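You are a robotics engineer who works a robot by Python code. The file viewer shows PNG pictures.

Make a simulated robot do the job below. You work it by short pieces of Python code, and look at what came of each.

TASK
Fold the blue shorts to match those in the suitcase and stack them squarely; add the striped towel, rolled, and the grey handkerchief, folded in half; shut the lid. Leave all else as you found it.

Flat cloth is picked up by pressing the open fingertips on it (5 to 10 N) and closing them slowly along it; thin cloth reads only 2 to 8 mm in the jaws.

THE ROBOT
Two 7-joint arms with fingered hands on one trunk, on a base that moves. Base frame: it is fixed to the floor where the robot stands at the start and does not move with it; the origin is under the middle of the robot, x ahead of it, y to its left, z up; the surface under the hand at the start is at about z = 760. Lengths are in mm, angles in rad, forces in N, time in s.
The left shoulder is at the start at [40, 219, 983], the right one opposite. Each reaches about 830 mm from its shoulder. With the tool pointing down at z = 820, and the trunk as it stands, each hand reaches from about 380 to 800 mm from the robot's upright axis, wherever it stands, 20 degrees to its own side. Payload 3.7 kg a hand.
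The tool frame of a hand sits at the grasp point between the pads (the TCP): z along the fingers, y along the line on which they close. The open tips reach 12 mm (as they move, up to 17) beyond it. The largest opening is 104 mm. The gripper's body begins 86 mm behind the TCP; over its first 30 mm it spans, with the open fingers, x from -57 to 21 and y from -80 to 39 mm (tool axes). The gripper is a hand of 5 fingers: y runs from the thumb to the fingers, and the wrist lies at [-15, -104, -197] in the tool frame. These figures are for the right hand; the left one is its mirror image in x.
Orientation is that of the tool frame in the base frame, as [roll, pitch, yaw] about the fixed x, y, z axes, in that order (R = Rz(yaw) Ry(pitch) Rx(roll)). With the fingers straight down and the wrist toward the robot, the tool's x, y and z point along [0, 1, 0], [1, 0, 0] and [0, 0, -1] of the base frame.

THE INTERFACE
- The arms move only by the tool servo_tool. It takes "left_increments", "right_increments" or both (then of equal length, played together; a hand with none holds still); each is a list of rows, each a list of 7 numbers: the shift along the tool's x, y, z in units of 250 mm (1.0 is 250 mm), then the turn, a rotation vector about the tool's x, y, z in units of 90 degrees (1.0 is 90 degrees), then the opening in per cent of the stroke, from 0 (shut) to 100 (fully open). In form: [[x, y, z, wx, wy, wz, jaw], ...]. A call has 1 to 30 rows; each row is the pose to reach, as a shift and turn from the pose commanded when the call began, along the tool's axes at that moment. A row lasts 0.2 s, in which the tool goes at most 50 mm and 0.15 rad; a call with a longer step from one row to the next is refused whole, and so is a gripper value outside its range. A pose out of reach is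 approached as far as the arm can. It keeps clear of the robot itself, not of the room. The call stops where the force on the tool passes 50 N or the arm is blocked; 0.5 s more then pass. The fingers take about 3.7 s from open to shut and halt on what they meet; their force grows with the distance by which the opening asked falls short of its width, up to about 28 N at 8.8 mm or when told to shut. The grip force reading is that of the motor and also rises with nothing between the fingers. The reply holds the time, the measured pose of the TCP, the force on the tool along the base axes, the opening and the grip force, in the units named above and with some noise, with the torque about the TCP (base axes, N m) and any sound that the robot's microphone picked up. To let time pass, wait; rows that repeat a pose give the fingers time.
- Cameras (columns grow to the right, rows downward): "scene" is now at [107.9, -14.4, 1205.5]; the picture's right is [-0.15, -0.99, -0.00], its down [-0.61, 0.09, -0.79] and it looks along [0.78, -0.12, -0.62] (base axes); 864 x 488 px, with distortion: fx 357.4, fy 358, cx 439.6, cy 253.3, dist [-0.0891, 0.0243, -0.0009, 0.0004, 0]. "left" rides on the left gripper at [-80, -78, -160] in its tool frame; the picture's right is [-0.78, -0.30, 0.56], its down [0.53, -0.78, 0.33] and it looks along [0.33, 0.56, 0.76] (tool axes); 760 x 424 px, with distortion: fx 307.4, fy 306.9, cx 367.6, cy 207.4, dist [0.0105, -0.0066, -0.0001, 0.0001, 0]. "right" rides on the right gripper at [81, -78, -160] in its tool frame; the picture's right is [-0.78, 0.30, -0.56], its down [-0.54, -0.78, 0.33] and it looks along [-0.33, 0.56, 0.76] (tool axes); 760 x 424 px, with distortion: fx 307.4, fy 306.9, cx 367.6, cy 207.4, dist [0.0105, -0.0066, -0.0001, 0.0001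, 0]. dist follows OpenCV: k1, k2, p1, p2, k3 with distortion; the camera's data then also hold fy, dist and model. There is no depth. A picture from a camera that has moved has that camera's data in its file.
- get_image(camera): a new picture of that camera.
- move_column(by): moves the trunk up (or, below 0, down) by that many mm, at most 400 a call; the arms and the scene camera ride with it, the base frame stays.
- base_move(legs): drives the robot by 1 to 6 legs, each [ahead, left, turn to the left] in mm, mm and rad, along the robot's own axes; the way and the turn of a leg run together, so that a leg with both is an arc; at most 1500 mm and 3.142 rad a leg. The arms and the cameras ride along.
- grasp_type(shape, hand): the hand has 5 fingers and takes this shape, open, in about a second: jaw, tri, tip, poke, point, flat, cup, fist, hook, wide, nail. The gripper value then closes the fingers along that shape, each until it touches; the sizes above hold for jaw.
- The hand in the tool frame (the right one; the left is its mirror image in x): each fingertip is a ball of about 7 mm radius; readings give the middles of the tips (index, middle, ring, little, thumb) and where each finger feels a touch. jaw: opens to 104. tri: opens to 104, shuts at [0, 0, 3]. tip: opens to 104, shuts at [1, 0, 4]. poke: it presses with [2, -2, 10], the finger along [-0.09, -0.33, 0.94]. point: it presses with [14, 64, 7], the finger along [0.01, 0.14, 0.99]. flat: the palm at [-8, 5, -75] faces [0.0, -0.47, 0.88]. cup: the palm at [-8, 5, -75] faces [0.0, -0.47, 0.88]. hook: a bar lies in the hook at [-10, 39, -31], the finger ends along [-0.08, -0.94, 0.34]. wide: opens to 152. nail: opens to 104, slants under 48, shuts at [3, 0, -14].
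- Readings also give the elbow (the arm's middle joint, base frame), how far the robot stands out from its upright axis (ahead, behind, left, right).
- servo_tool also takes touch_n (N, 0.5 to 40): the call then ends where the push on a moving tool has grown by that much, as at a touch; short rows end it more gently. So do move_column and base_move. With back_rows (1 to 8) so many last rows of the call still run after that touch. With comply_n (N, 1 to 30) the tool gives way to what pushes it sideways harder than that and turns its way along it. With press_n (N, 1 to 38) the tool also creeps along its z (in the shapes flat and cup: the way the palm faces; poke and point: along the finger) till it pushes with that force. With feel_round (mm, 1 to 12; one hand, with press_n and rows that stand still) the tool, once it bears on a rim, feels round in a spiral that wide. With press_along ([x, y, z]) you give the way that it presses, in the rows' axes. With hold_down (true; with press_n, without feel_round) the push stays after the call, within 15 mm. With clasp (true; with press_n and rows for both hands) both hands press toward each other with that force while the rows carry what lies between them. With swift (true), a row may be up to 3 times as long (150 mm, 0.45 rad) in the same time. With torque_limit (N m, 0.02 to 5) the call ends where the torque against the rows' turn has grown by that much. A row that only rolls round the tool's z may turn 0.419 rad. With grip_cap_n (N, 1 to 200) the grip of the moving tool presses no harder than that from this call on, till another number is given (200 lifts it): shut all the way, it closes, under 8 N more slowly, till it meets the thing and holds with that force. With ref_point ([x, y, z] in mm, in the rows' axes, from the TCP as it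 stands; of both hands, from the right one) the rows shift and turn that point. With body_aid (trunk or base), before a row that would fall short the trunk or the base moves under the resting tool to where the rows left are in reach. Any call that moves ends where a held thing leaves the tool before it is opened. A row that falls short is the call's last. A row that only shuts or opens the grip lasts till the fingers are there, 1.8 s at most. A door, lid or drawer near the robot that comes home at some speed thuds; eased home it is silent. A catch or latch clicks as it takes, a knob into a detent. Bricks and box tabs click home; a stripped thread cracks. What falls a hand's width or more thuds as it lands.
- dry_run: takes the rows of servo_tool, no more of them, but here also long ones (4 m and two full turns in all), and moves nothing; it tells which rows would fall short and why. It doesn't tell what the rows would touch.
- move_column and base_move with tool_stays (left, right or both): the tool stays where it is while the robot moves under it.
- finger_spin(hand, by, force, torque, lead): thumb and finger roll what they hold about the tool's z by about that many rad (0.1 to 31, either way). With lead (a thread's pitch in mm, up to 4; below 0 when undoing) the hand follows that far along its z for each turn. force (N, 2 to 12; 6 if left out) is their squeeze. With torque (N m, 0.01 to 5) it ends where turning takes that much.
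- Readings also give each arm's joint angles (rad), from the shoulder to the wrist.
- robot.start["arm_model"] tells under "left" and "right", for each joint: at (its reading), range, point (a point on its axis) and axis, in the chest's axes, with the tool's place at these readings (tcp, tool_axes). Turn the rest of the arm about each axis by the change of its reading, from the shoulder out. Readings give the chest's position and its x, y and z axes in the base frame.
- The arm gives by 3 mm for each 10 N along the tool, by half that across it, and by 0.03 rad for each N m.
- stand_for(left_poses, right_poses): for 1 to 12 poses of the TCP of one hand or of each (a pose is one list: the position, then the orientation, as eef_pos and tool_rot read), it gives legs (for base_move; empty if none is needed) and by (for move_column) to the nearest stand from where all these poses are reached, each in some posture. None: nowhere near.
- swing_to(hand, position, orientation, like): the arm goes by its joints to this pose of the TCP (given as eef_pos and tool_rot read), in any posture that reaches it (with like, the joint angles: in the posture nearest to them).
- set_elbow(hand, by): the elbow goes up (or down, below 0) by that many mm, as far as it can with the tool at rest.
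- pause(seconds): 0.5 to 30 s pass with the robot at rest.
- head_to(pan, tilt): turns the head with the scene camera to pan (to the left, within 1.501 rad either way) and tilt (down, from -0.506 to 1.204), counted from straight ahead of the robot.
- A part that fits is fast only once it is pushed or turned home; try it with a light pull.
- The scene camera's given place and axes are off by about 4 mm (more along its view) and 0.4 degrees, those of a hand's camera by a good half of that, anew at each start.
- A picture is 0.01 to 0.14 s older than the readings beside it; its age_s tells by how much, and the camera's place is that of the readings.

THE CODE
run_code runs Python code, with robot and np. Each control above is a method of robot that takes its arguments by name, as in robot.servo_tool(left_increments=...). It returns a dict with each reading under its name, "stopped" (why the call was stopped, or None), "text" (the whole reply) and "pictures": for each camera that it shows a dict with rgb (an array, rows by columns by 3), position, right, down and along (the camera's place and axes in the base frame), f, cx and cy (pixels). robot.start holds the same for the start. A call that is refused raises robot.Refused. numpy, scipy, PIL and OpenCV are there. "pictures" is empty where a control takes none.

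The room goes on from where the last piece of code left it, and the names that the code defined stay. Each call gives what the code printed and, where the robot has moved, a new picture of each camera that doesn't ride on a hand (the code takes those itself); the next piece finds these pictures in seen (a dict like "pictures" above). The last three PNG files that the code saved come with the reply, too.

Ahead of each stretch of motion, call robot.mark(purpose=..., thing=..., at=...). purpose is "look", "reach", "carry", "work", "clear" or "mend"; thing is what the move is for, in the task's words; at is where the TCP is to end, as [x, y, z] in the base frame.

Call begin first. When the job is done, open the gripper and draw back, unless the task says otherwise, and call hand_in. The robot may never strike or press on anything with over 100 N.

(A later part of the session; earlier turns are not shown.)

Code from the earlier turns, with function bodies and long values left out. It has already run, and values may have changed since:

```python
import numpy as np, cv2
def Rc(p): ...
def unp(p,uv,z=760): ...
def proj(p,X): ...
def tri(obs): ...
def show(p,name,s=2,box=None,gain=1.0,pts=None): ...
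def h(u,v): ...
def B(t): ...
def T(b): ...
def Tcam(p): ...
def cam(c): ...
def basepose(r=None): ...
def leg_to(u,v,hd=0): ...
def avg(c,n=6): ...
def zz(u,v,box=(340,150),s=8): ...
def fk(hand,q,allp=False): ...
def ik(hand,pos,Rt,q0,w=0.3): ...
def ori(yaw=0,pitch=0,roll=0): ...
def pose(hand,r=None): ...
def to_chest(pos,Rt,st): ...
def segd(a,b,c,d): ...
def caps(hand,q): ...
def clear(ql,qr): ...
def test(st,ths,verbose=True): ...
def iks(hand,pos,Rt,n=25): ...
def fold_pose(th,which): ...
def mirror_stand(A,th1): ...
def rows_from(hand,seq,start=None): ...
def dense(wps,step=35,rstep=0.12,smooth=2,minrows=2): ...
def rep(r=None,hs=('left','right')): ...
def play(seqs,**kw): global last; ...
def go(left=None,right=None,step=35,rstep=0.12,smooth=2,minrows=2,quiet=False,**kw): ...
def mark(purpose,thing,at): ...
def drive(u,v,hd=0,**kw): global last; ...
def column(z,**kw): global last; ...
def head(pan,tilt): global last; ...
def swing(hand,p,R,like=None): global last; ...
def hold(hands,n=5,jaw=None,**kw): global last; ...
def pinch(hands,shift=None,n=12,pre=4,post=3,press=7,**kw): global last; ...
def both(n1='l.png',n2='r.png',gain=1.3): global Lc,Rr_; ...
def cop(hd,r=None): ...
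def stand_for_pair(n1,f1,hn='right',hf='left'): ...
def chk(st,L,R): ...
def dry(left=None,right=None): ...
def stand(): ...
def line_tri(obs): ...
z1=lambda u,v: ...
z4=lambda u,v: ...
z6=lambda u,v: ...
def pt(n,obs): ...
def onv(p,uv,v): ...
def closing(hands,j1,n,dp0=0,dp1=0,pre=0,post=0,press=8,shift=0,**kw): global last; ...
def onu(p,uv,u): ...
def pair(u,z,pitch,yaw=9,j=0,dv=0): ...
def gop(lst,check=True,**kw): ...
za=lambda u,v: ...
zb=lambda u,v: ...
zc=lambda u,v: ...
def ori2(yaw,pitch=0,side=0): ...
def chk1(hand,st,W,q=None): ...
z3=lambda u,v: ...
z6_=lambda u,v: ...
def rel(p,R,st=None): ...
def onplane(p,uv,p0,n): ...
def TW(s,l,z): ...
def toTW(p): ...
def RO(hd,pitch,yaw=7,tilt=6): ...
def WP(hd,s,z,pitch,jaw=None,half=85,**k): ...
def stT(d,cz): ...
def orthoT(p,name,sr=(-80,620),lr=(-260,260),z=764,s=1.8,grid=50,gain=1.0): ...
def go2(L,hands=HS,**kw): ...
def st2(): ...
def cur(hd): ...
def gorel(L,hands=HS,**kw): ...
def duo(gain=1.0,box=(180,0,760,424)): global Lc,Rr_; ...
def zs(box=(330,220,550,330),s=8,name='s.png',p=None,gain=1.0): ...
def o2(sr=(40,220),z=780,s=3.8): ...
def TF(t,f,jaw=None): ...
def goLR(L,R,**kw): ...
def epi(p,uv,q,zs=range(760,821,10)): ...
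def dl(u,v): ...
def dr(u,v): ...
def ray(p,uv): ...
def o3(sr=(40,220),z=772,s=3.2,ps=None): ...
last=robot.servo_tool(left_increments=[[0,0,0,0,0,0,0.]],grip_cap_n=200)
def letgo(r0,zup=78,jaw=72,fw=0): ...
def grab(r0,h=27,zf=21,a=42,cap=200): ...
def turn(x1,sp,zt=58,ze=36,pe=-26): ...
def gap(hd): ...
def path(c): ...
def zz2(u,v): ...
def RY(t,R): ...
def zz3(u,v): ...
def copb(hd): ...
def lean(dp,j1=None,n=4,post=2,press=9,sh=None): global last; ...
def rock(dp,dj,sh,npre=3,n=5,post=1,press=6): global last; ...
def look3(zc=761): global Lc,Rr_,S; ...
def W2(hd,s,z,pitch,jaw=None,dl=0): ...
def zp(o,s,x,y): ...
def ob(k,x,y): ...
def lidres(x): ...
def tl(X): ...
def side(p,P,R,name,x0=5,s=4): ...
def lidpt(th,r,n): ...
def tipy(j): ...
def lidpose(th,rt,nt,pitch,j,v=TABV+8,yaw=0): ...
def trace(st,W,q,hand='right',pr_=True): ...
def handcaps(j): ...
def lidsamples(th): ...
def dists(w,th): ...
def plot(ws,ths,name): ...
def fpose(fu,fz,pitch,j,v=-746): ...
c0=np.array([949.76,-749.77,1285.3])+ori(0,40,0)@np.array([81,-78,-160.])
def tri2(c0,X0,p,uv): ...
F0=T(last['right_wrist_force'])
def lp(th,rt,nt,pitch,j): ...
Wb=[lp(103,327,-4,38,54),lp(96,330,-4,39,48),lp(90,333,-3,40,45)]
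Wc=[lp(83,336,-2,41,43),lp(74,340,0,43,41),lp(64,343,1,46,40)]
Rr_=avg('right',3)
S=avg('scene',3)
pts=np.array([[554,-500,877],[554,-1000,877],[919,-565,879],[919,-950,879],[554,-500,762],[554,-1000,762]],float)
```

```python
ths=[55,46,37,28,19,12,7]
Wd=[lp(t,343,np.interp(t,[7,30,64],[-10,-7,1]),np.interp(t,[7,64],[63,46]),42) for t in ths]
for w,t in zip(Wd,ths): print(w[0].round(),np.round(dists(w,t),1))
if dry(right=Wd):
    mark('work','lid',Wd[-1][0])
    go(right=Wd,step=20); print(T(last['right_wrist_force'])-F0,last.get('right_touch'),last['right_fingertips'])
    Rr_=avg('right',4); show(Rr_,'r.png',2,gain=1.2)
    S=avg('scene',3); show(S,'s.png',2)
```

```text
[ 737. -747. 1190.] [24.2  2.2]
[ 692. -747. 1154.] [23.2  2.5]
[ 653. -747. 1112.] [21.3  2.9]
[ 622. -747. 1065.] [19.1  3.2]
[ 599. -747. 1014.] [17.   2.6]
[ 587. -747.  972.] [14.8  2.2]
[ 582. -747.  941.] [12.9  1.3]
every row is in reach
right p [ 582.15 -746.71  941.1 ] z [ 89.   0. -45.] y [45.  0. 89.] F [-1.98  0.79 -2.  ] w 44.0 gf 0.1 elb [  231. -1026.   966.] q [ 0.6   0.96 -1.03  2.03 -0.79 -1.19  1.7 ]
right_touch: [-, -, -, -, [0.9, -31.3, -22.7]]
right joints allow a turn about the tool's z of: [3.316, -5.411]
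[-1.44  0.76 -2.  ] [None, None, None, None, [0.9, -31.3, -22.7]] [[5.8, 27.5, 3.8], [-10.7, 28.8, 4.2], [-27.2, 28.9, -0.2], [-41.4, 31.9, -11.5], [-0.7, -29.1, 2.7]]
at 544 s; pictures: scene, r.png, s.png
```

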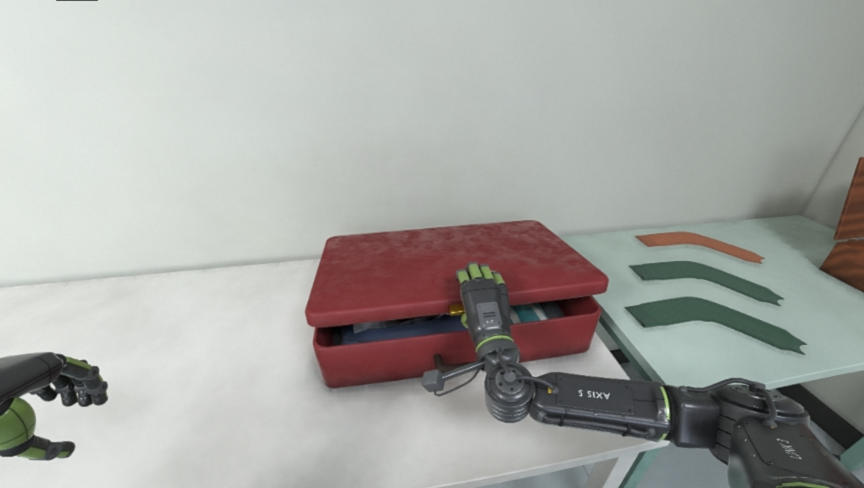

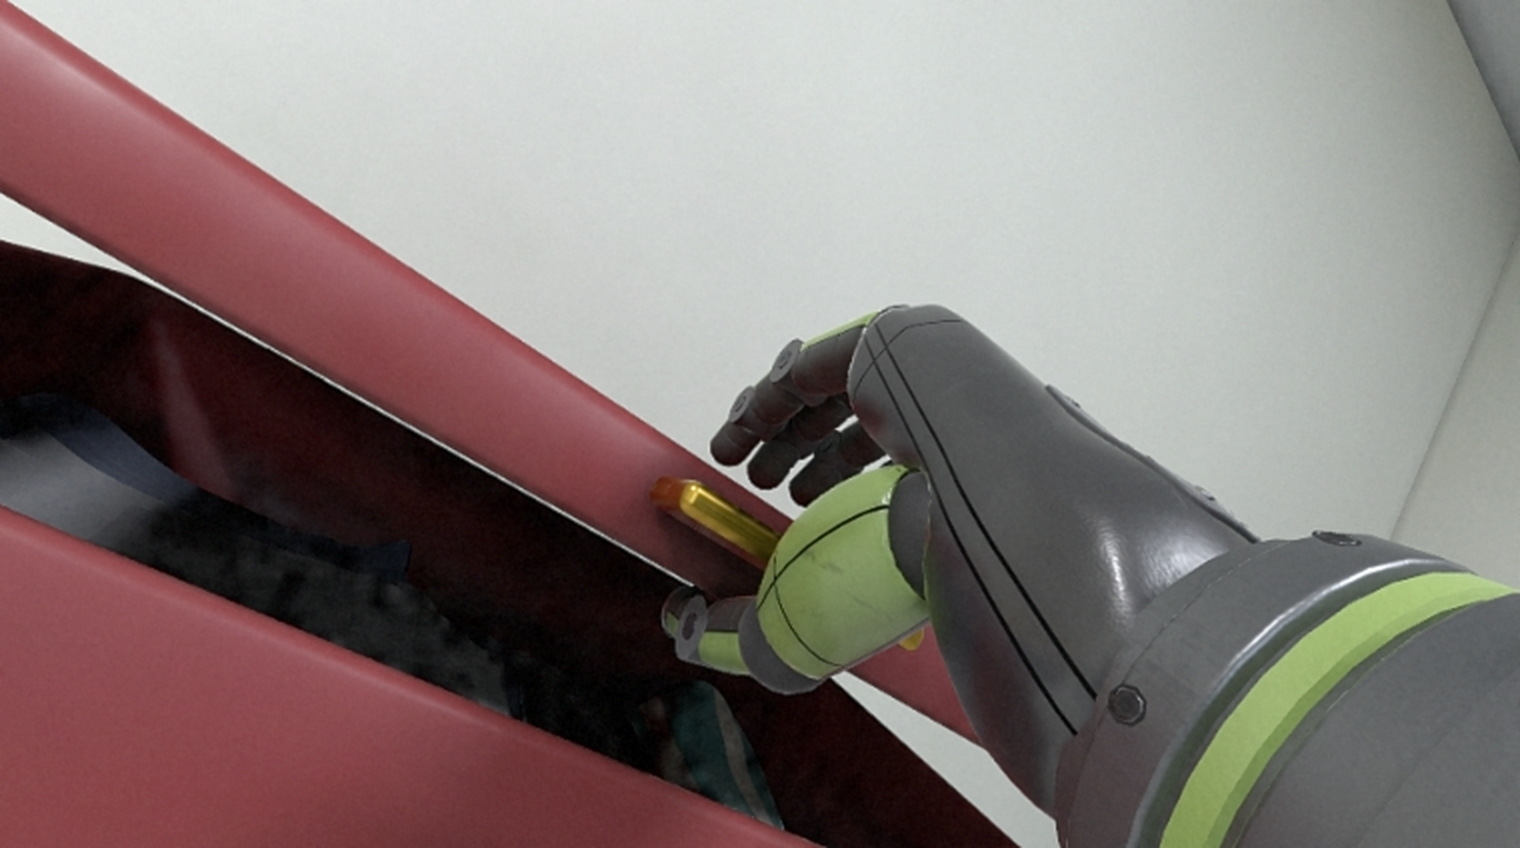

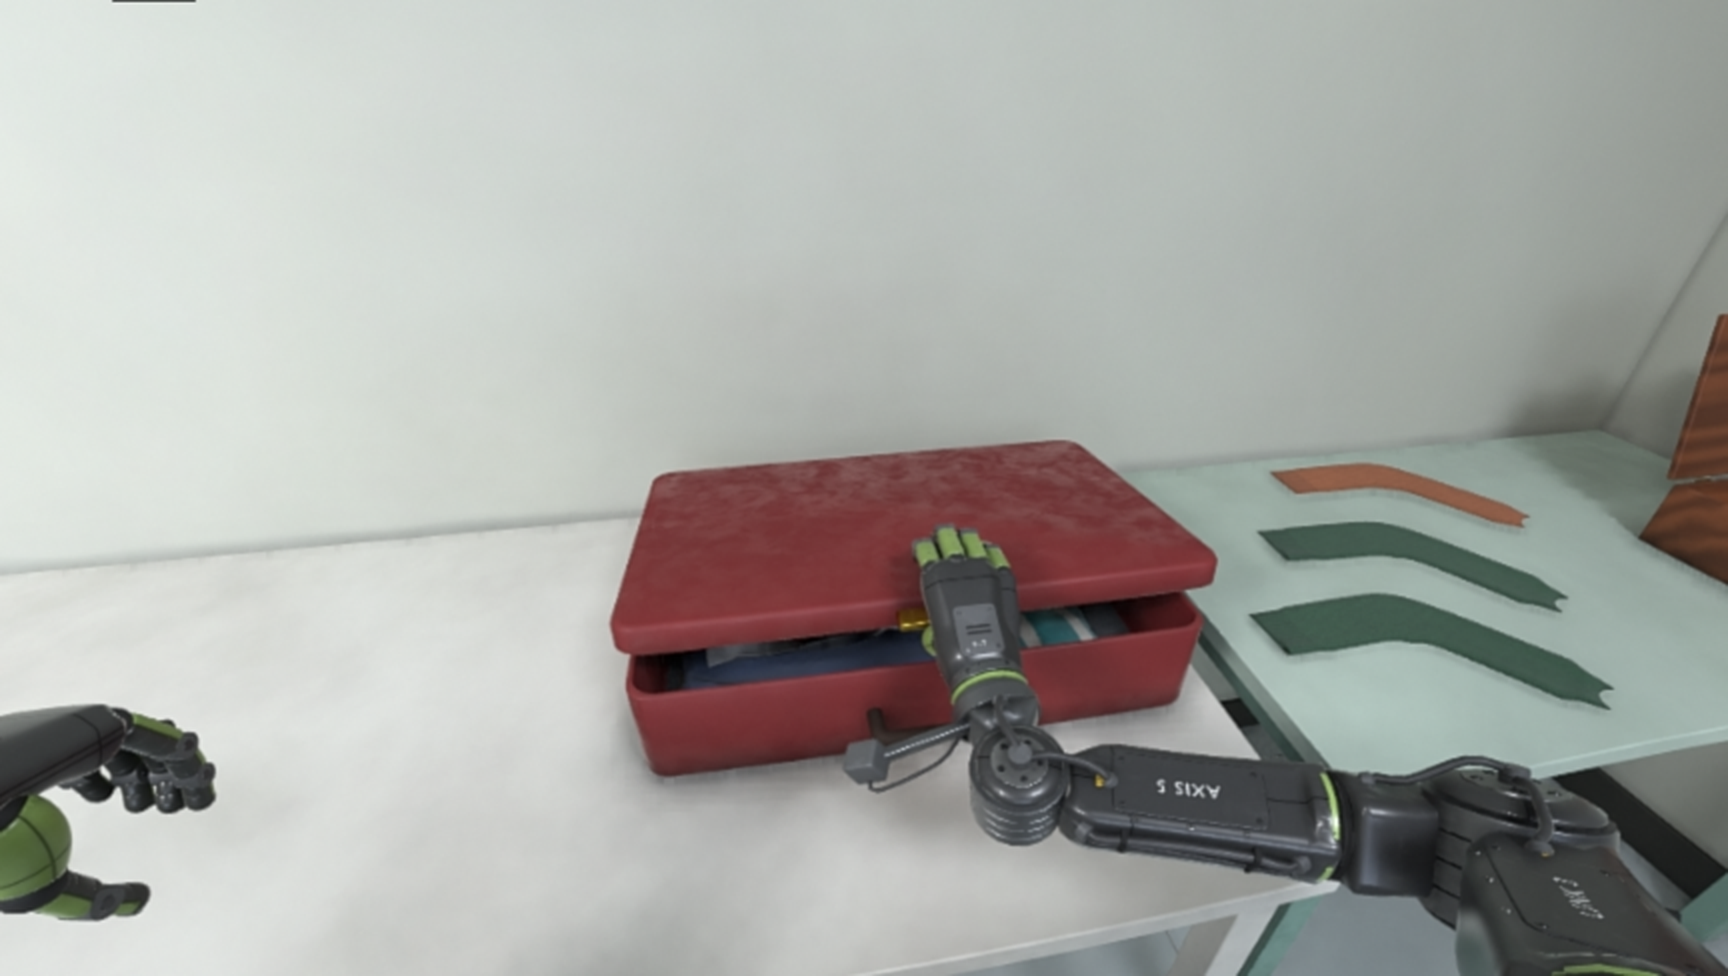

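```python
def tpose(tu,tz,pitch=65,j=42,v=-749):
    R=ori(0,pitch,0); return (np.array([tu,v,tz])-R@np.array([0,-29.1,2.7]),R,j)
We=[tpose(553,912,64),tpose(535,910,65)]
if dry(right=We):
    mark('work','lid',We[-1][0])
    go(right=We,step=6); print(T(last['right_wrist_force'])-F0,last.get('right_touch'),last['right_fingertips'])
    p,R=pose('right'); t=last.get('right_touch')
    if t and t[4]: print('touch at',p+R@np.array(t[4]))
    Rr_=avg('right',4); show(Rr_,'r.png',4,box=(240,180,500,424),gain=1.3)
```

```text
every row is in reach
right p [ 545.44 -749.1   937.6 ] z [ 91.   0. -42.] y [42. -0. 91.] F [ 1.07  0.27 -2.7 ] w 43.7 gf 0.0 elb [  214. -1036.   962.] q [ 0.51  0.99 -1.04  2.12 -0.9  -1.28  1.72]
right_touch: [-, -, -, -, [0.5, -26.3, -6.1]]
right joints allow a turn about the tool's z of: [2.793, -1.396]
[ 1.61  0.25 -2.7 ] [None, None, None, None, [0.5, -26.3, -6.1]] [[5.8, 27.5, 3.8], [-10.7, 28.8, 4.2], [-27.2, 28.9, -0.2], [-41.4, 31.9, -11.5], [-0.7, -29.1, 2.7]]
touch at [ 528.84 -748.58  916.31]
at 546 s; pictures: scene, r.png
```

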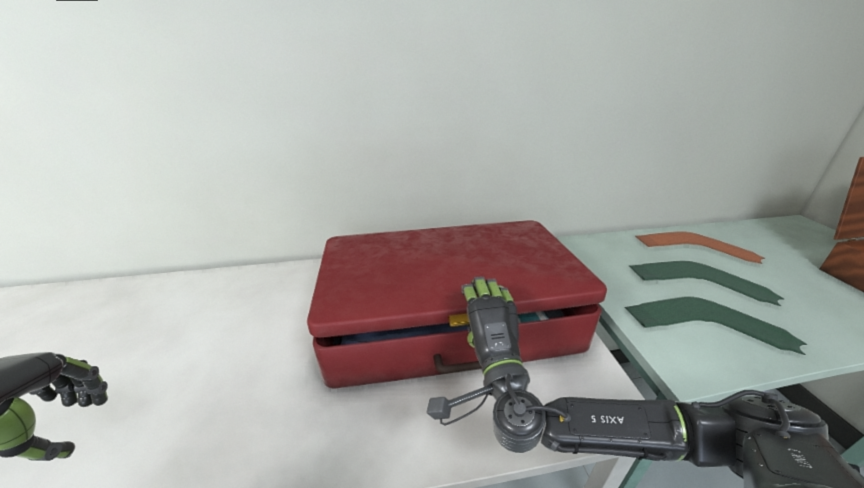

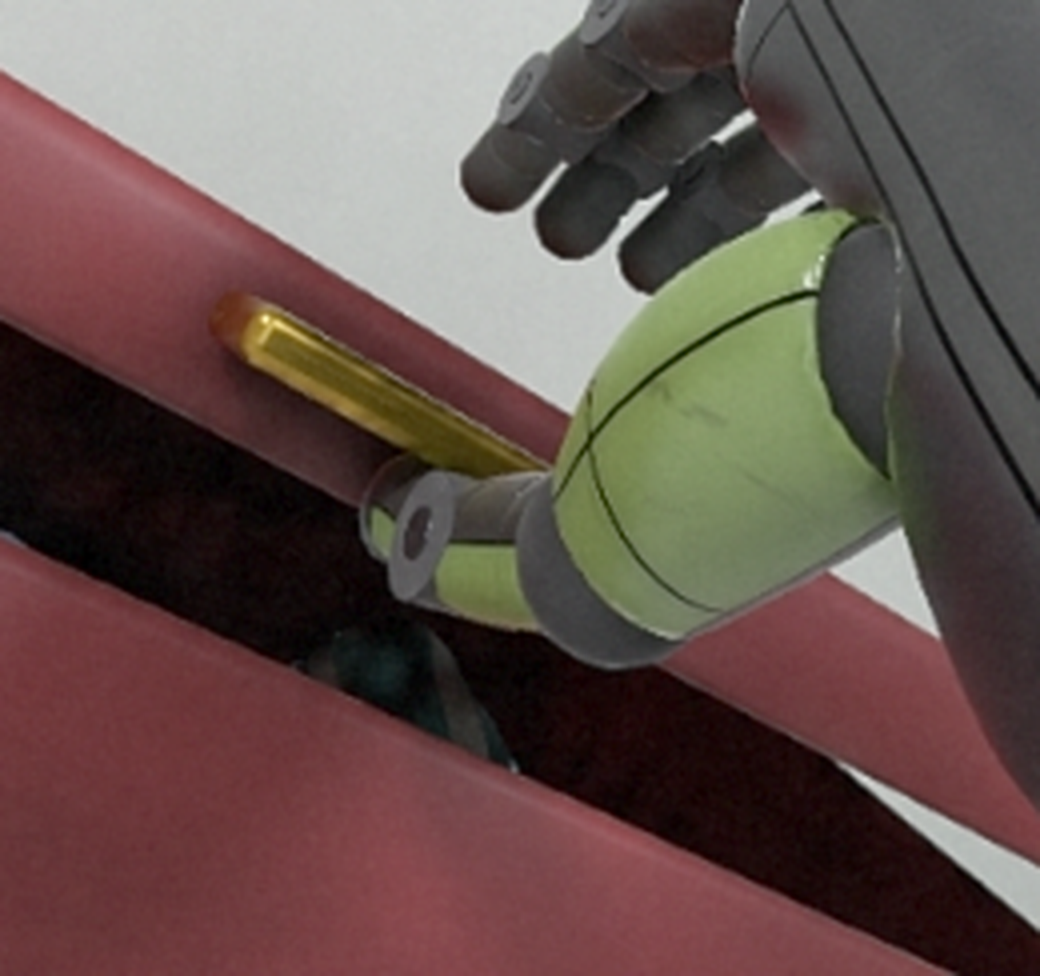

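```python
Wf=[tpose(534,890),tpose(533.5,872)]
if dry(right=Wf):
    mark('work','lid',Wf[-1][0])
    go(right=Wf,step=4); print(T(last['right_wrist_force'])-F0,last.get('right_touch'))
    Rr_=avg('right',4); show(Rr_,'r.png',2,gain=1.3)
```

```text
every row is in reach
right p [ 542.01 -748.4   900.1 ] z [ 91.   0. -42.] y [42. -0. 91.] F [-0.2   0.57  0.1 ] w 42.9 gf 0.0 elb [  210. -1030.   950.] q [ 0.48  0.96 -1.1   2.04 -0.99 -1.28  1.81]
right joints allow a turn about the tool's z of: [3.142, -5.236]
[0.34 0.54 0.1 ] None
at 549 s; pictures: scene, r.png
```

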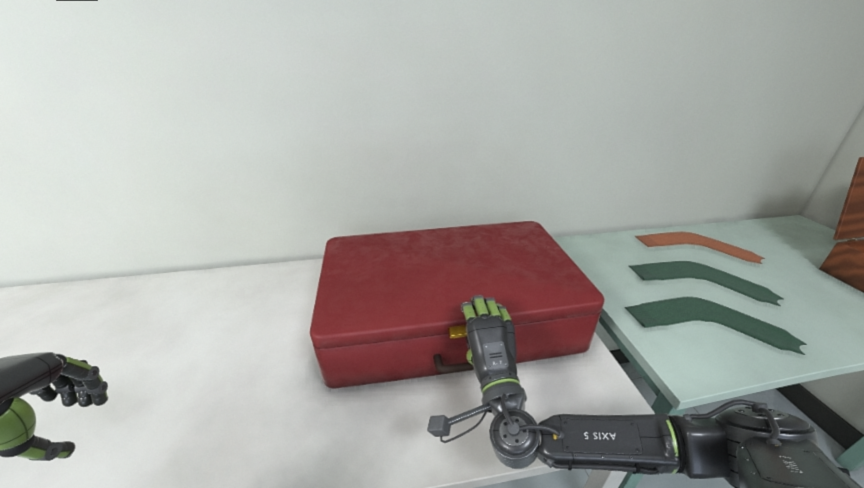

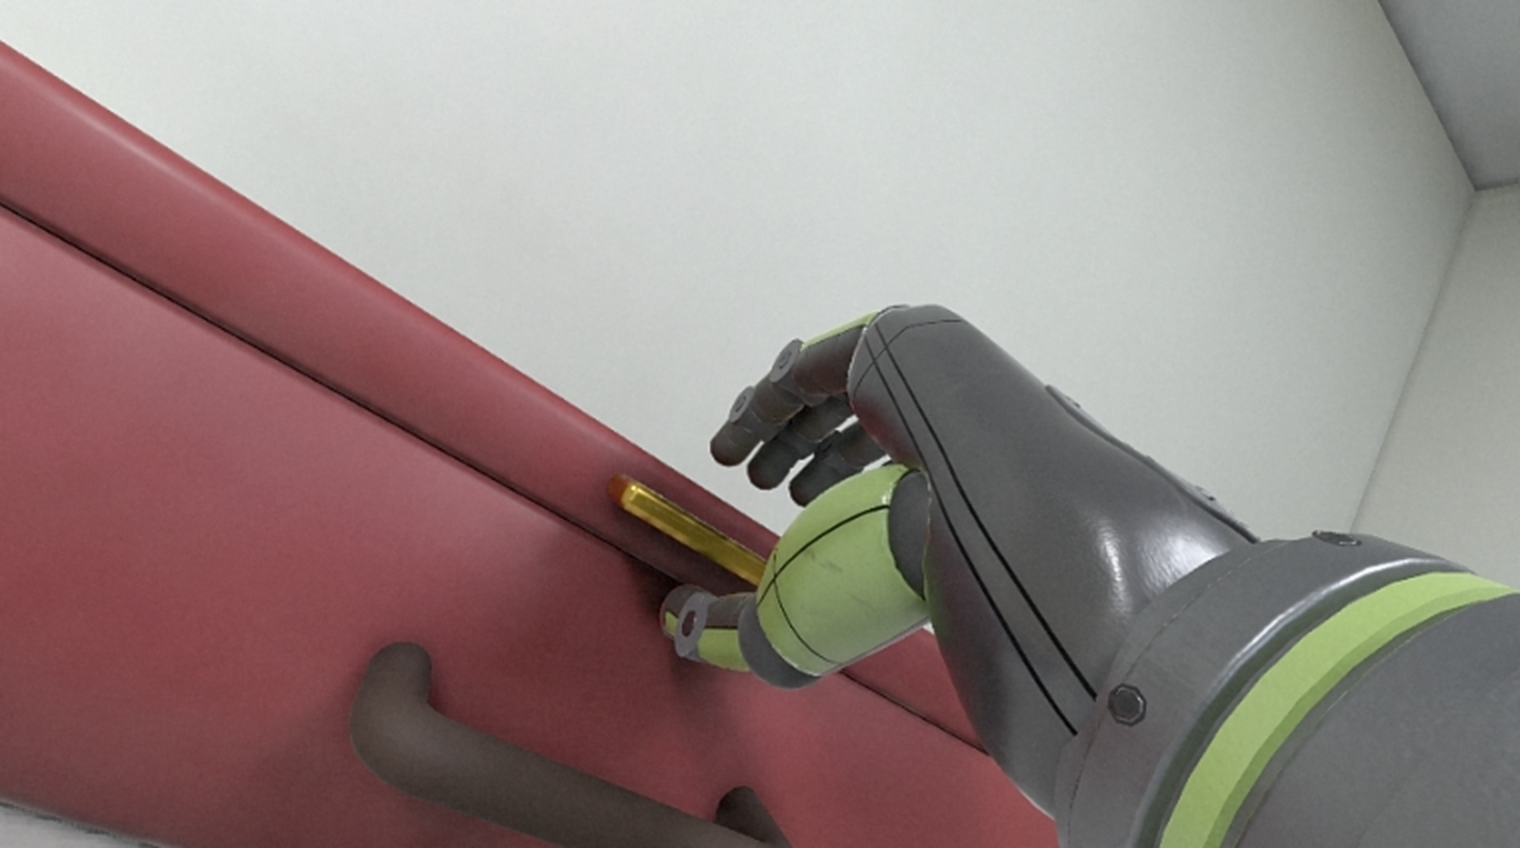

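```python
Wg=[(np.array([492,-752,903.]),ori(0,63,0),50),(np.array([440,-790,965.]),ori(8,40,0),100)]
pl,Rl=pose('left')
if dry(right=Wg):
    mark('clear','lid',Wg[-1][0])
    go(right=Wg,left=[(pl,Rl,50),(pl,Rl,100)],step=16)
    S=avg('scene',4); show(S,'s.png',2)
```

```text
right hand would fall short: row 2 (row 2: joint 4 at its end (1 is at the shoulder); short by 34.0 mm and 0.157 rad; the last pose is in reach with the trunk moved by 100.0 mm; with body_aid the robot looks for a place from which the rows are in reach)
at 549 s; pictures: scene
```

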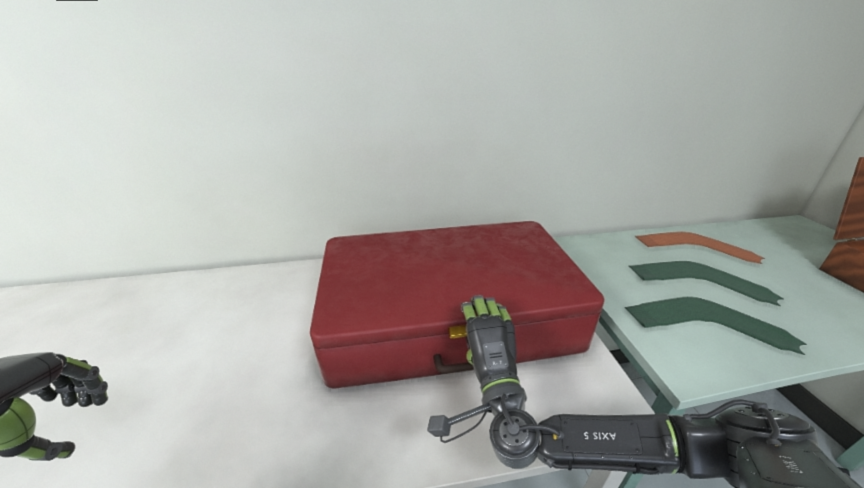

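```python
Wg=[(np.array([492,-750,900.]),ori(0,58,0),50),(np.array([435,-720,880.]),ori(12,8,0),100)]
sq=dense({'right':Wg},step=16)['right']
trace(stand(),sq[::3]+[sq[-1]],np.array(last['right_joint angles']))
if dry(right=sq[:30]):
    mark('clear','lid',Wg[-1][0])
    go(right=Wg,left=[(pl,Rl,50),(pl,Rl,100)],step=16)
    S=avg('scene',4); show(S,'s.png',2)
```

```text
err 0.0 p [ 527. -281. -220.] q [ 0.47  0.97 -1.09  2.04 -0.98 -1.28  1.82] mg 0.47 elbow [ 135. -471.  954.] wrist [ 307. -241. -229.]
  err 0.0 p [ 487. -272. -221.] q [ 0.44  1.04 -1.1   2.22 -0.85 -1.35  1.71] mg 0.29 elbow [ 122. -482.  966.] wrist [ 268. -232. -204.]
  err 0.0 p [ 465. -256. -227.] q [ 0.54  1.11 -1.07  2.38 -0.38 -1.34  1.52] mg 0.13 elbow [ 128. -495.  993.] wrist [ 259. -233. -144.]
  err 0.0 p [ 447. -239. -235.] q [ 0.71  1.13 -1.    2.41  0.2  -1.37  1.31] mg 0.1 elbow [ 146. -497. 1013.] wrist [ 278. -236.  -88.]
  err 0.0 p [ 434. -228. -240.] q [ 0.81  1.09 -0.96  2.36  0.56 -1.41  1.17] mg 0.16 elbow [ 163. -492. 1019.] wrist [ 303. -238.  -59.]
  err 0.0 p [ 434. -228. -240.] q [ 0.81  1.09 -0.96  2.36  0.56 -1.41  1.17] mg 0.16 elbow [ 163. -492. 1019.] wrist [ 303. -238.  -59.]
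every row is in reach
left p [ 357.15 -244.93  987.4 ] z [ 17.  -1. -99.] y [98. -2. 17.] F [-0.53 -0.61  0.6 ] w 98.8 gf 0.1 elb [ -25.  -70. 1123.] q [ 1.55  1.3  -1.39  2.18  1.15 -1.05  0.72]
right p [ 435.62 -719.98  879.8 ] z [ 14.   3. -99.] y [97. 20. 14.] F [-0.16  0.16 -0.1 ] w 94.8 gf 0.1 elb [  242. -1042.  1008.] q [ 0.76  1.06 -0.91  2.37  0.54 -1.46  1.16]
left joints allow a turn about the tool's z of: [3.491, -2.269]
right joints allow a turn about the tool's z of: [1.571, -4.189]
at 552 s; pictures: scene, s.png
```

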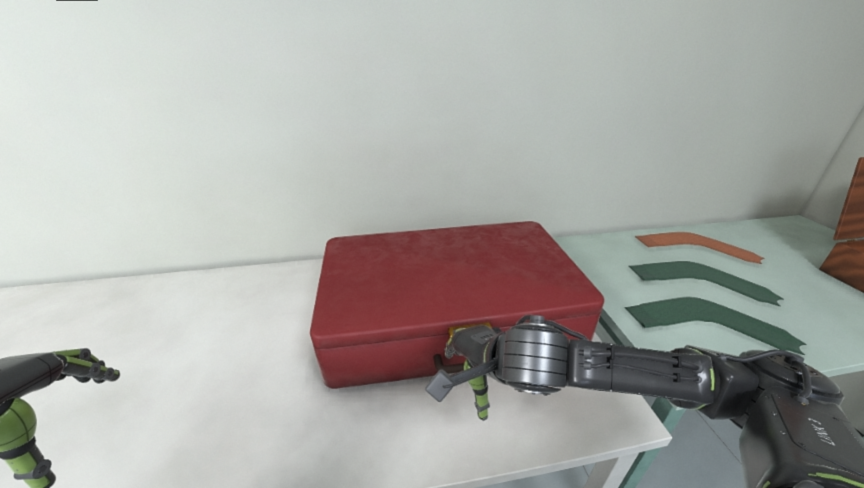

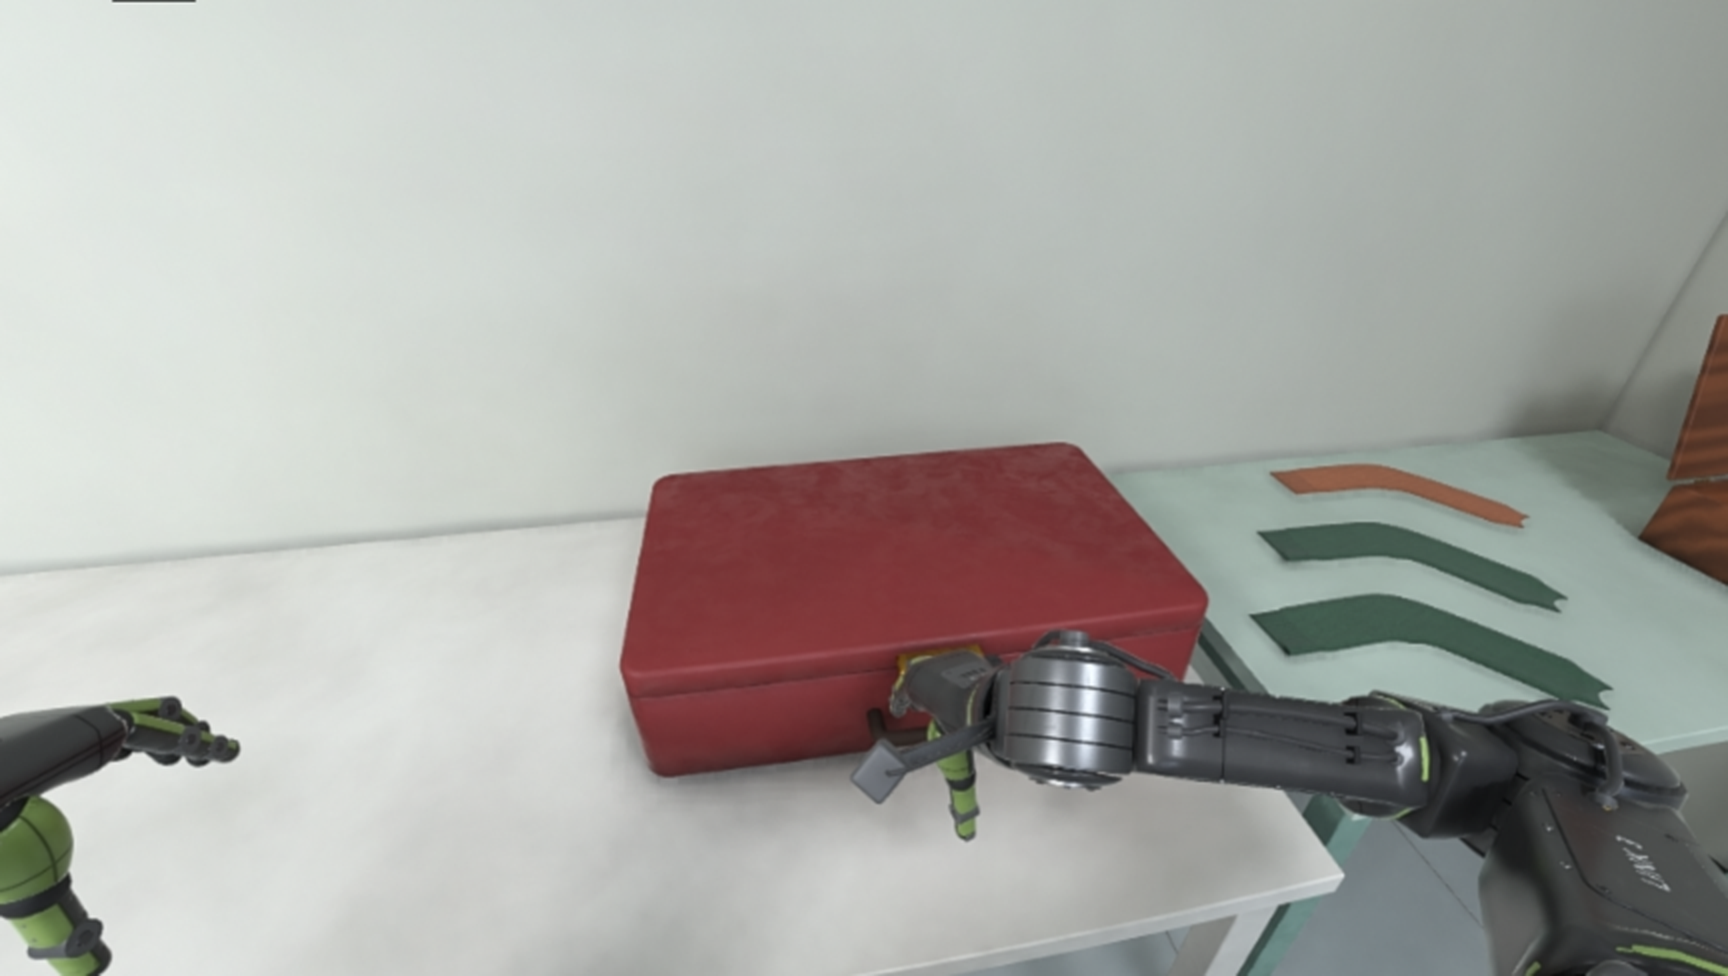

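```python
mark('clear','lid',[436,-720,985])
column(1224)
rep()
S=avg('scene',4); show(S,'s.png',2)
```

```text
chest [ -36.13 -608.57 1223.6 ] None
left p [ 357.66 -245.49 1090.2 ] z [ 17.  -1. -99.] y [98. -2. 17.] F [-0.78 -0.49  1.  ] w 98.8 gf 0.1 elb [ -25.  -70. 1226.] q [ 1.55  1.3  -1.39  2.18  1.15 -1.05  0.73]
right p [ 435.08 -719.65  982.3 ] z [ 14.   3. -99.] y [97. 20. 14.] F [-0.02 -0.54  0.  ] w 94.8 gf 0.0 elb [  242. -1044.  1116.] q [ 0.79  1.07 -0.94  2.38  0.54 -1.45  1.18]
at 555 s; pictures: scene, s.png
```

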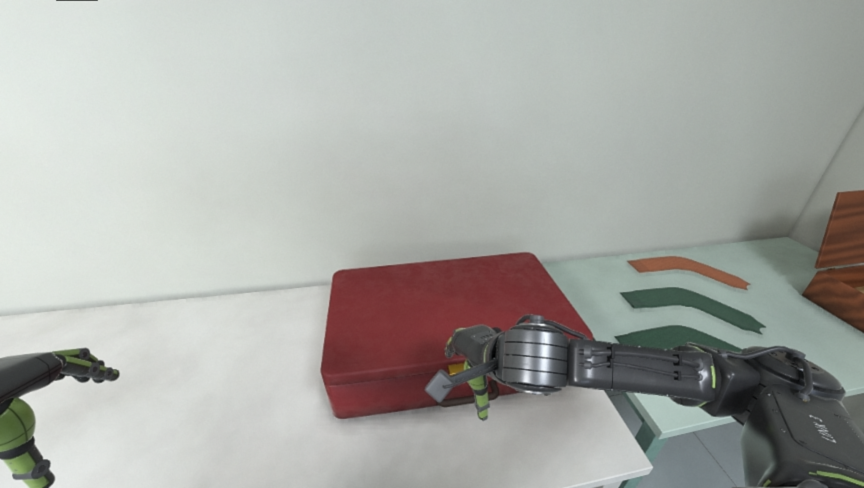

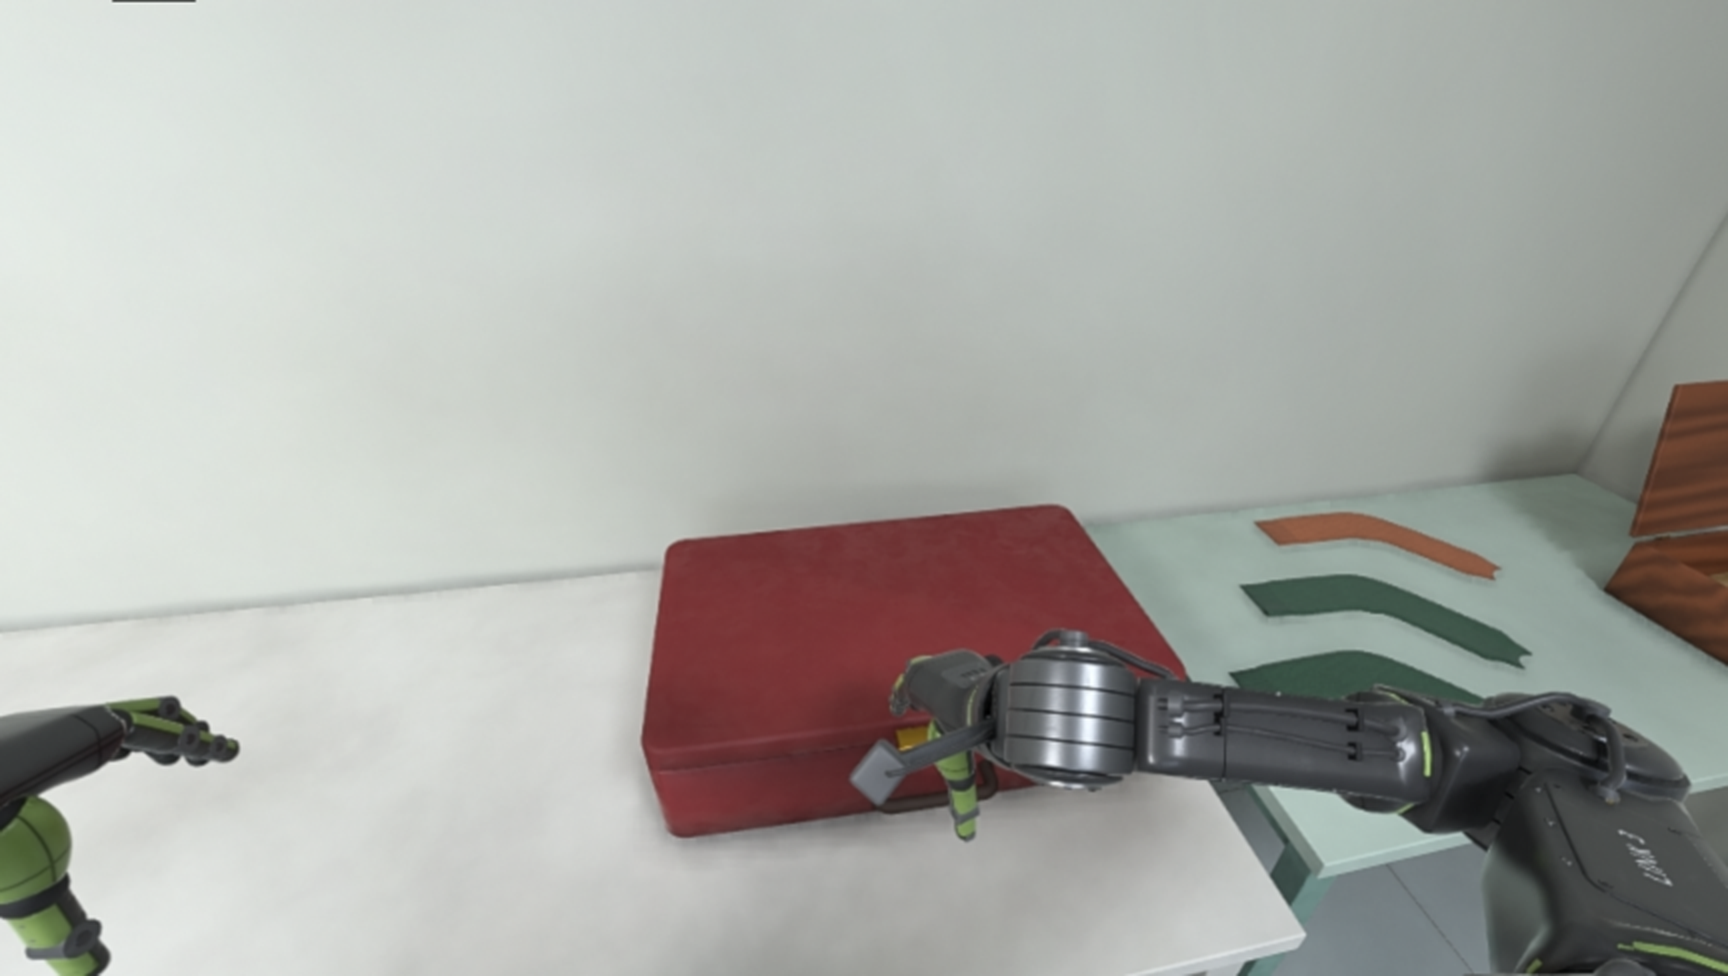

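Request:
hand_in()

```text
Handed in.
```

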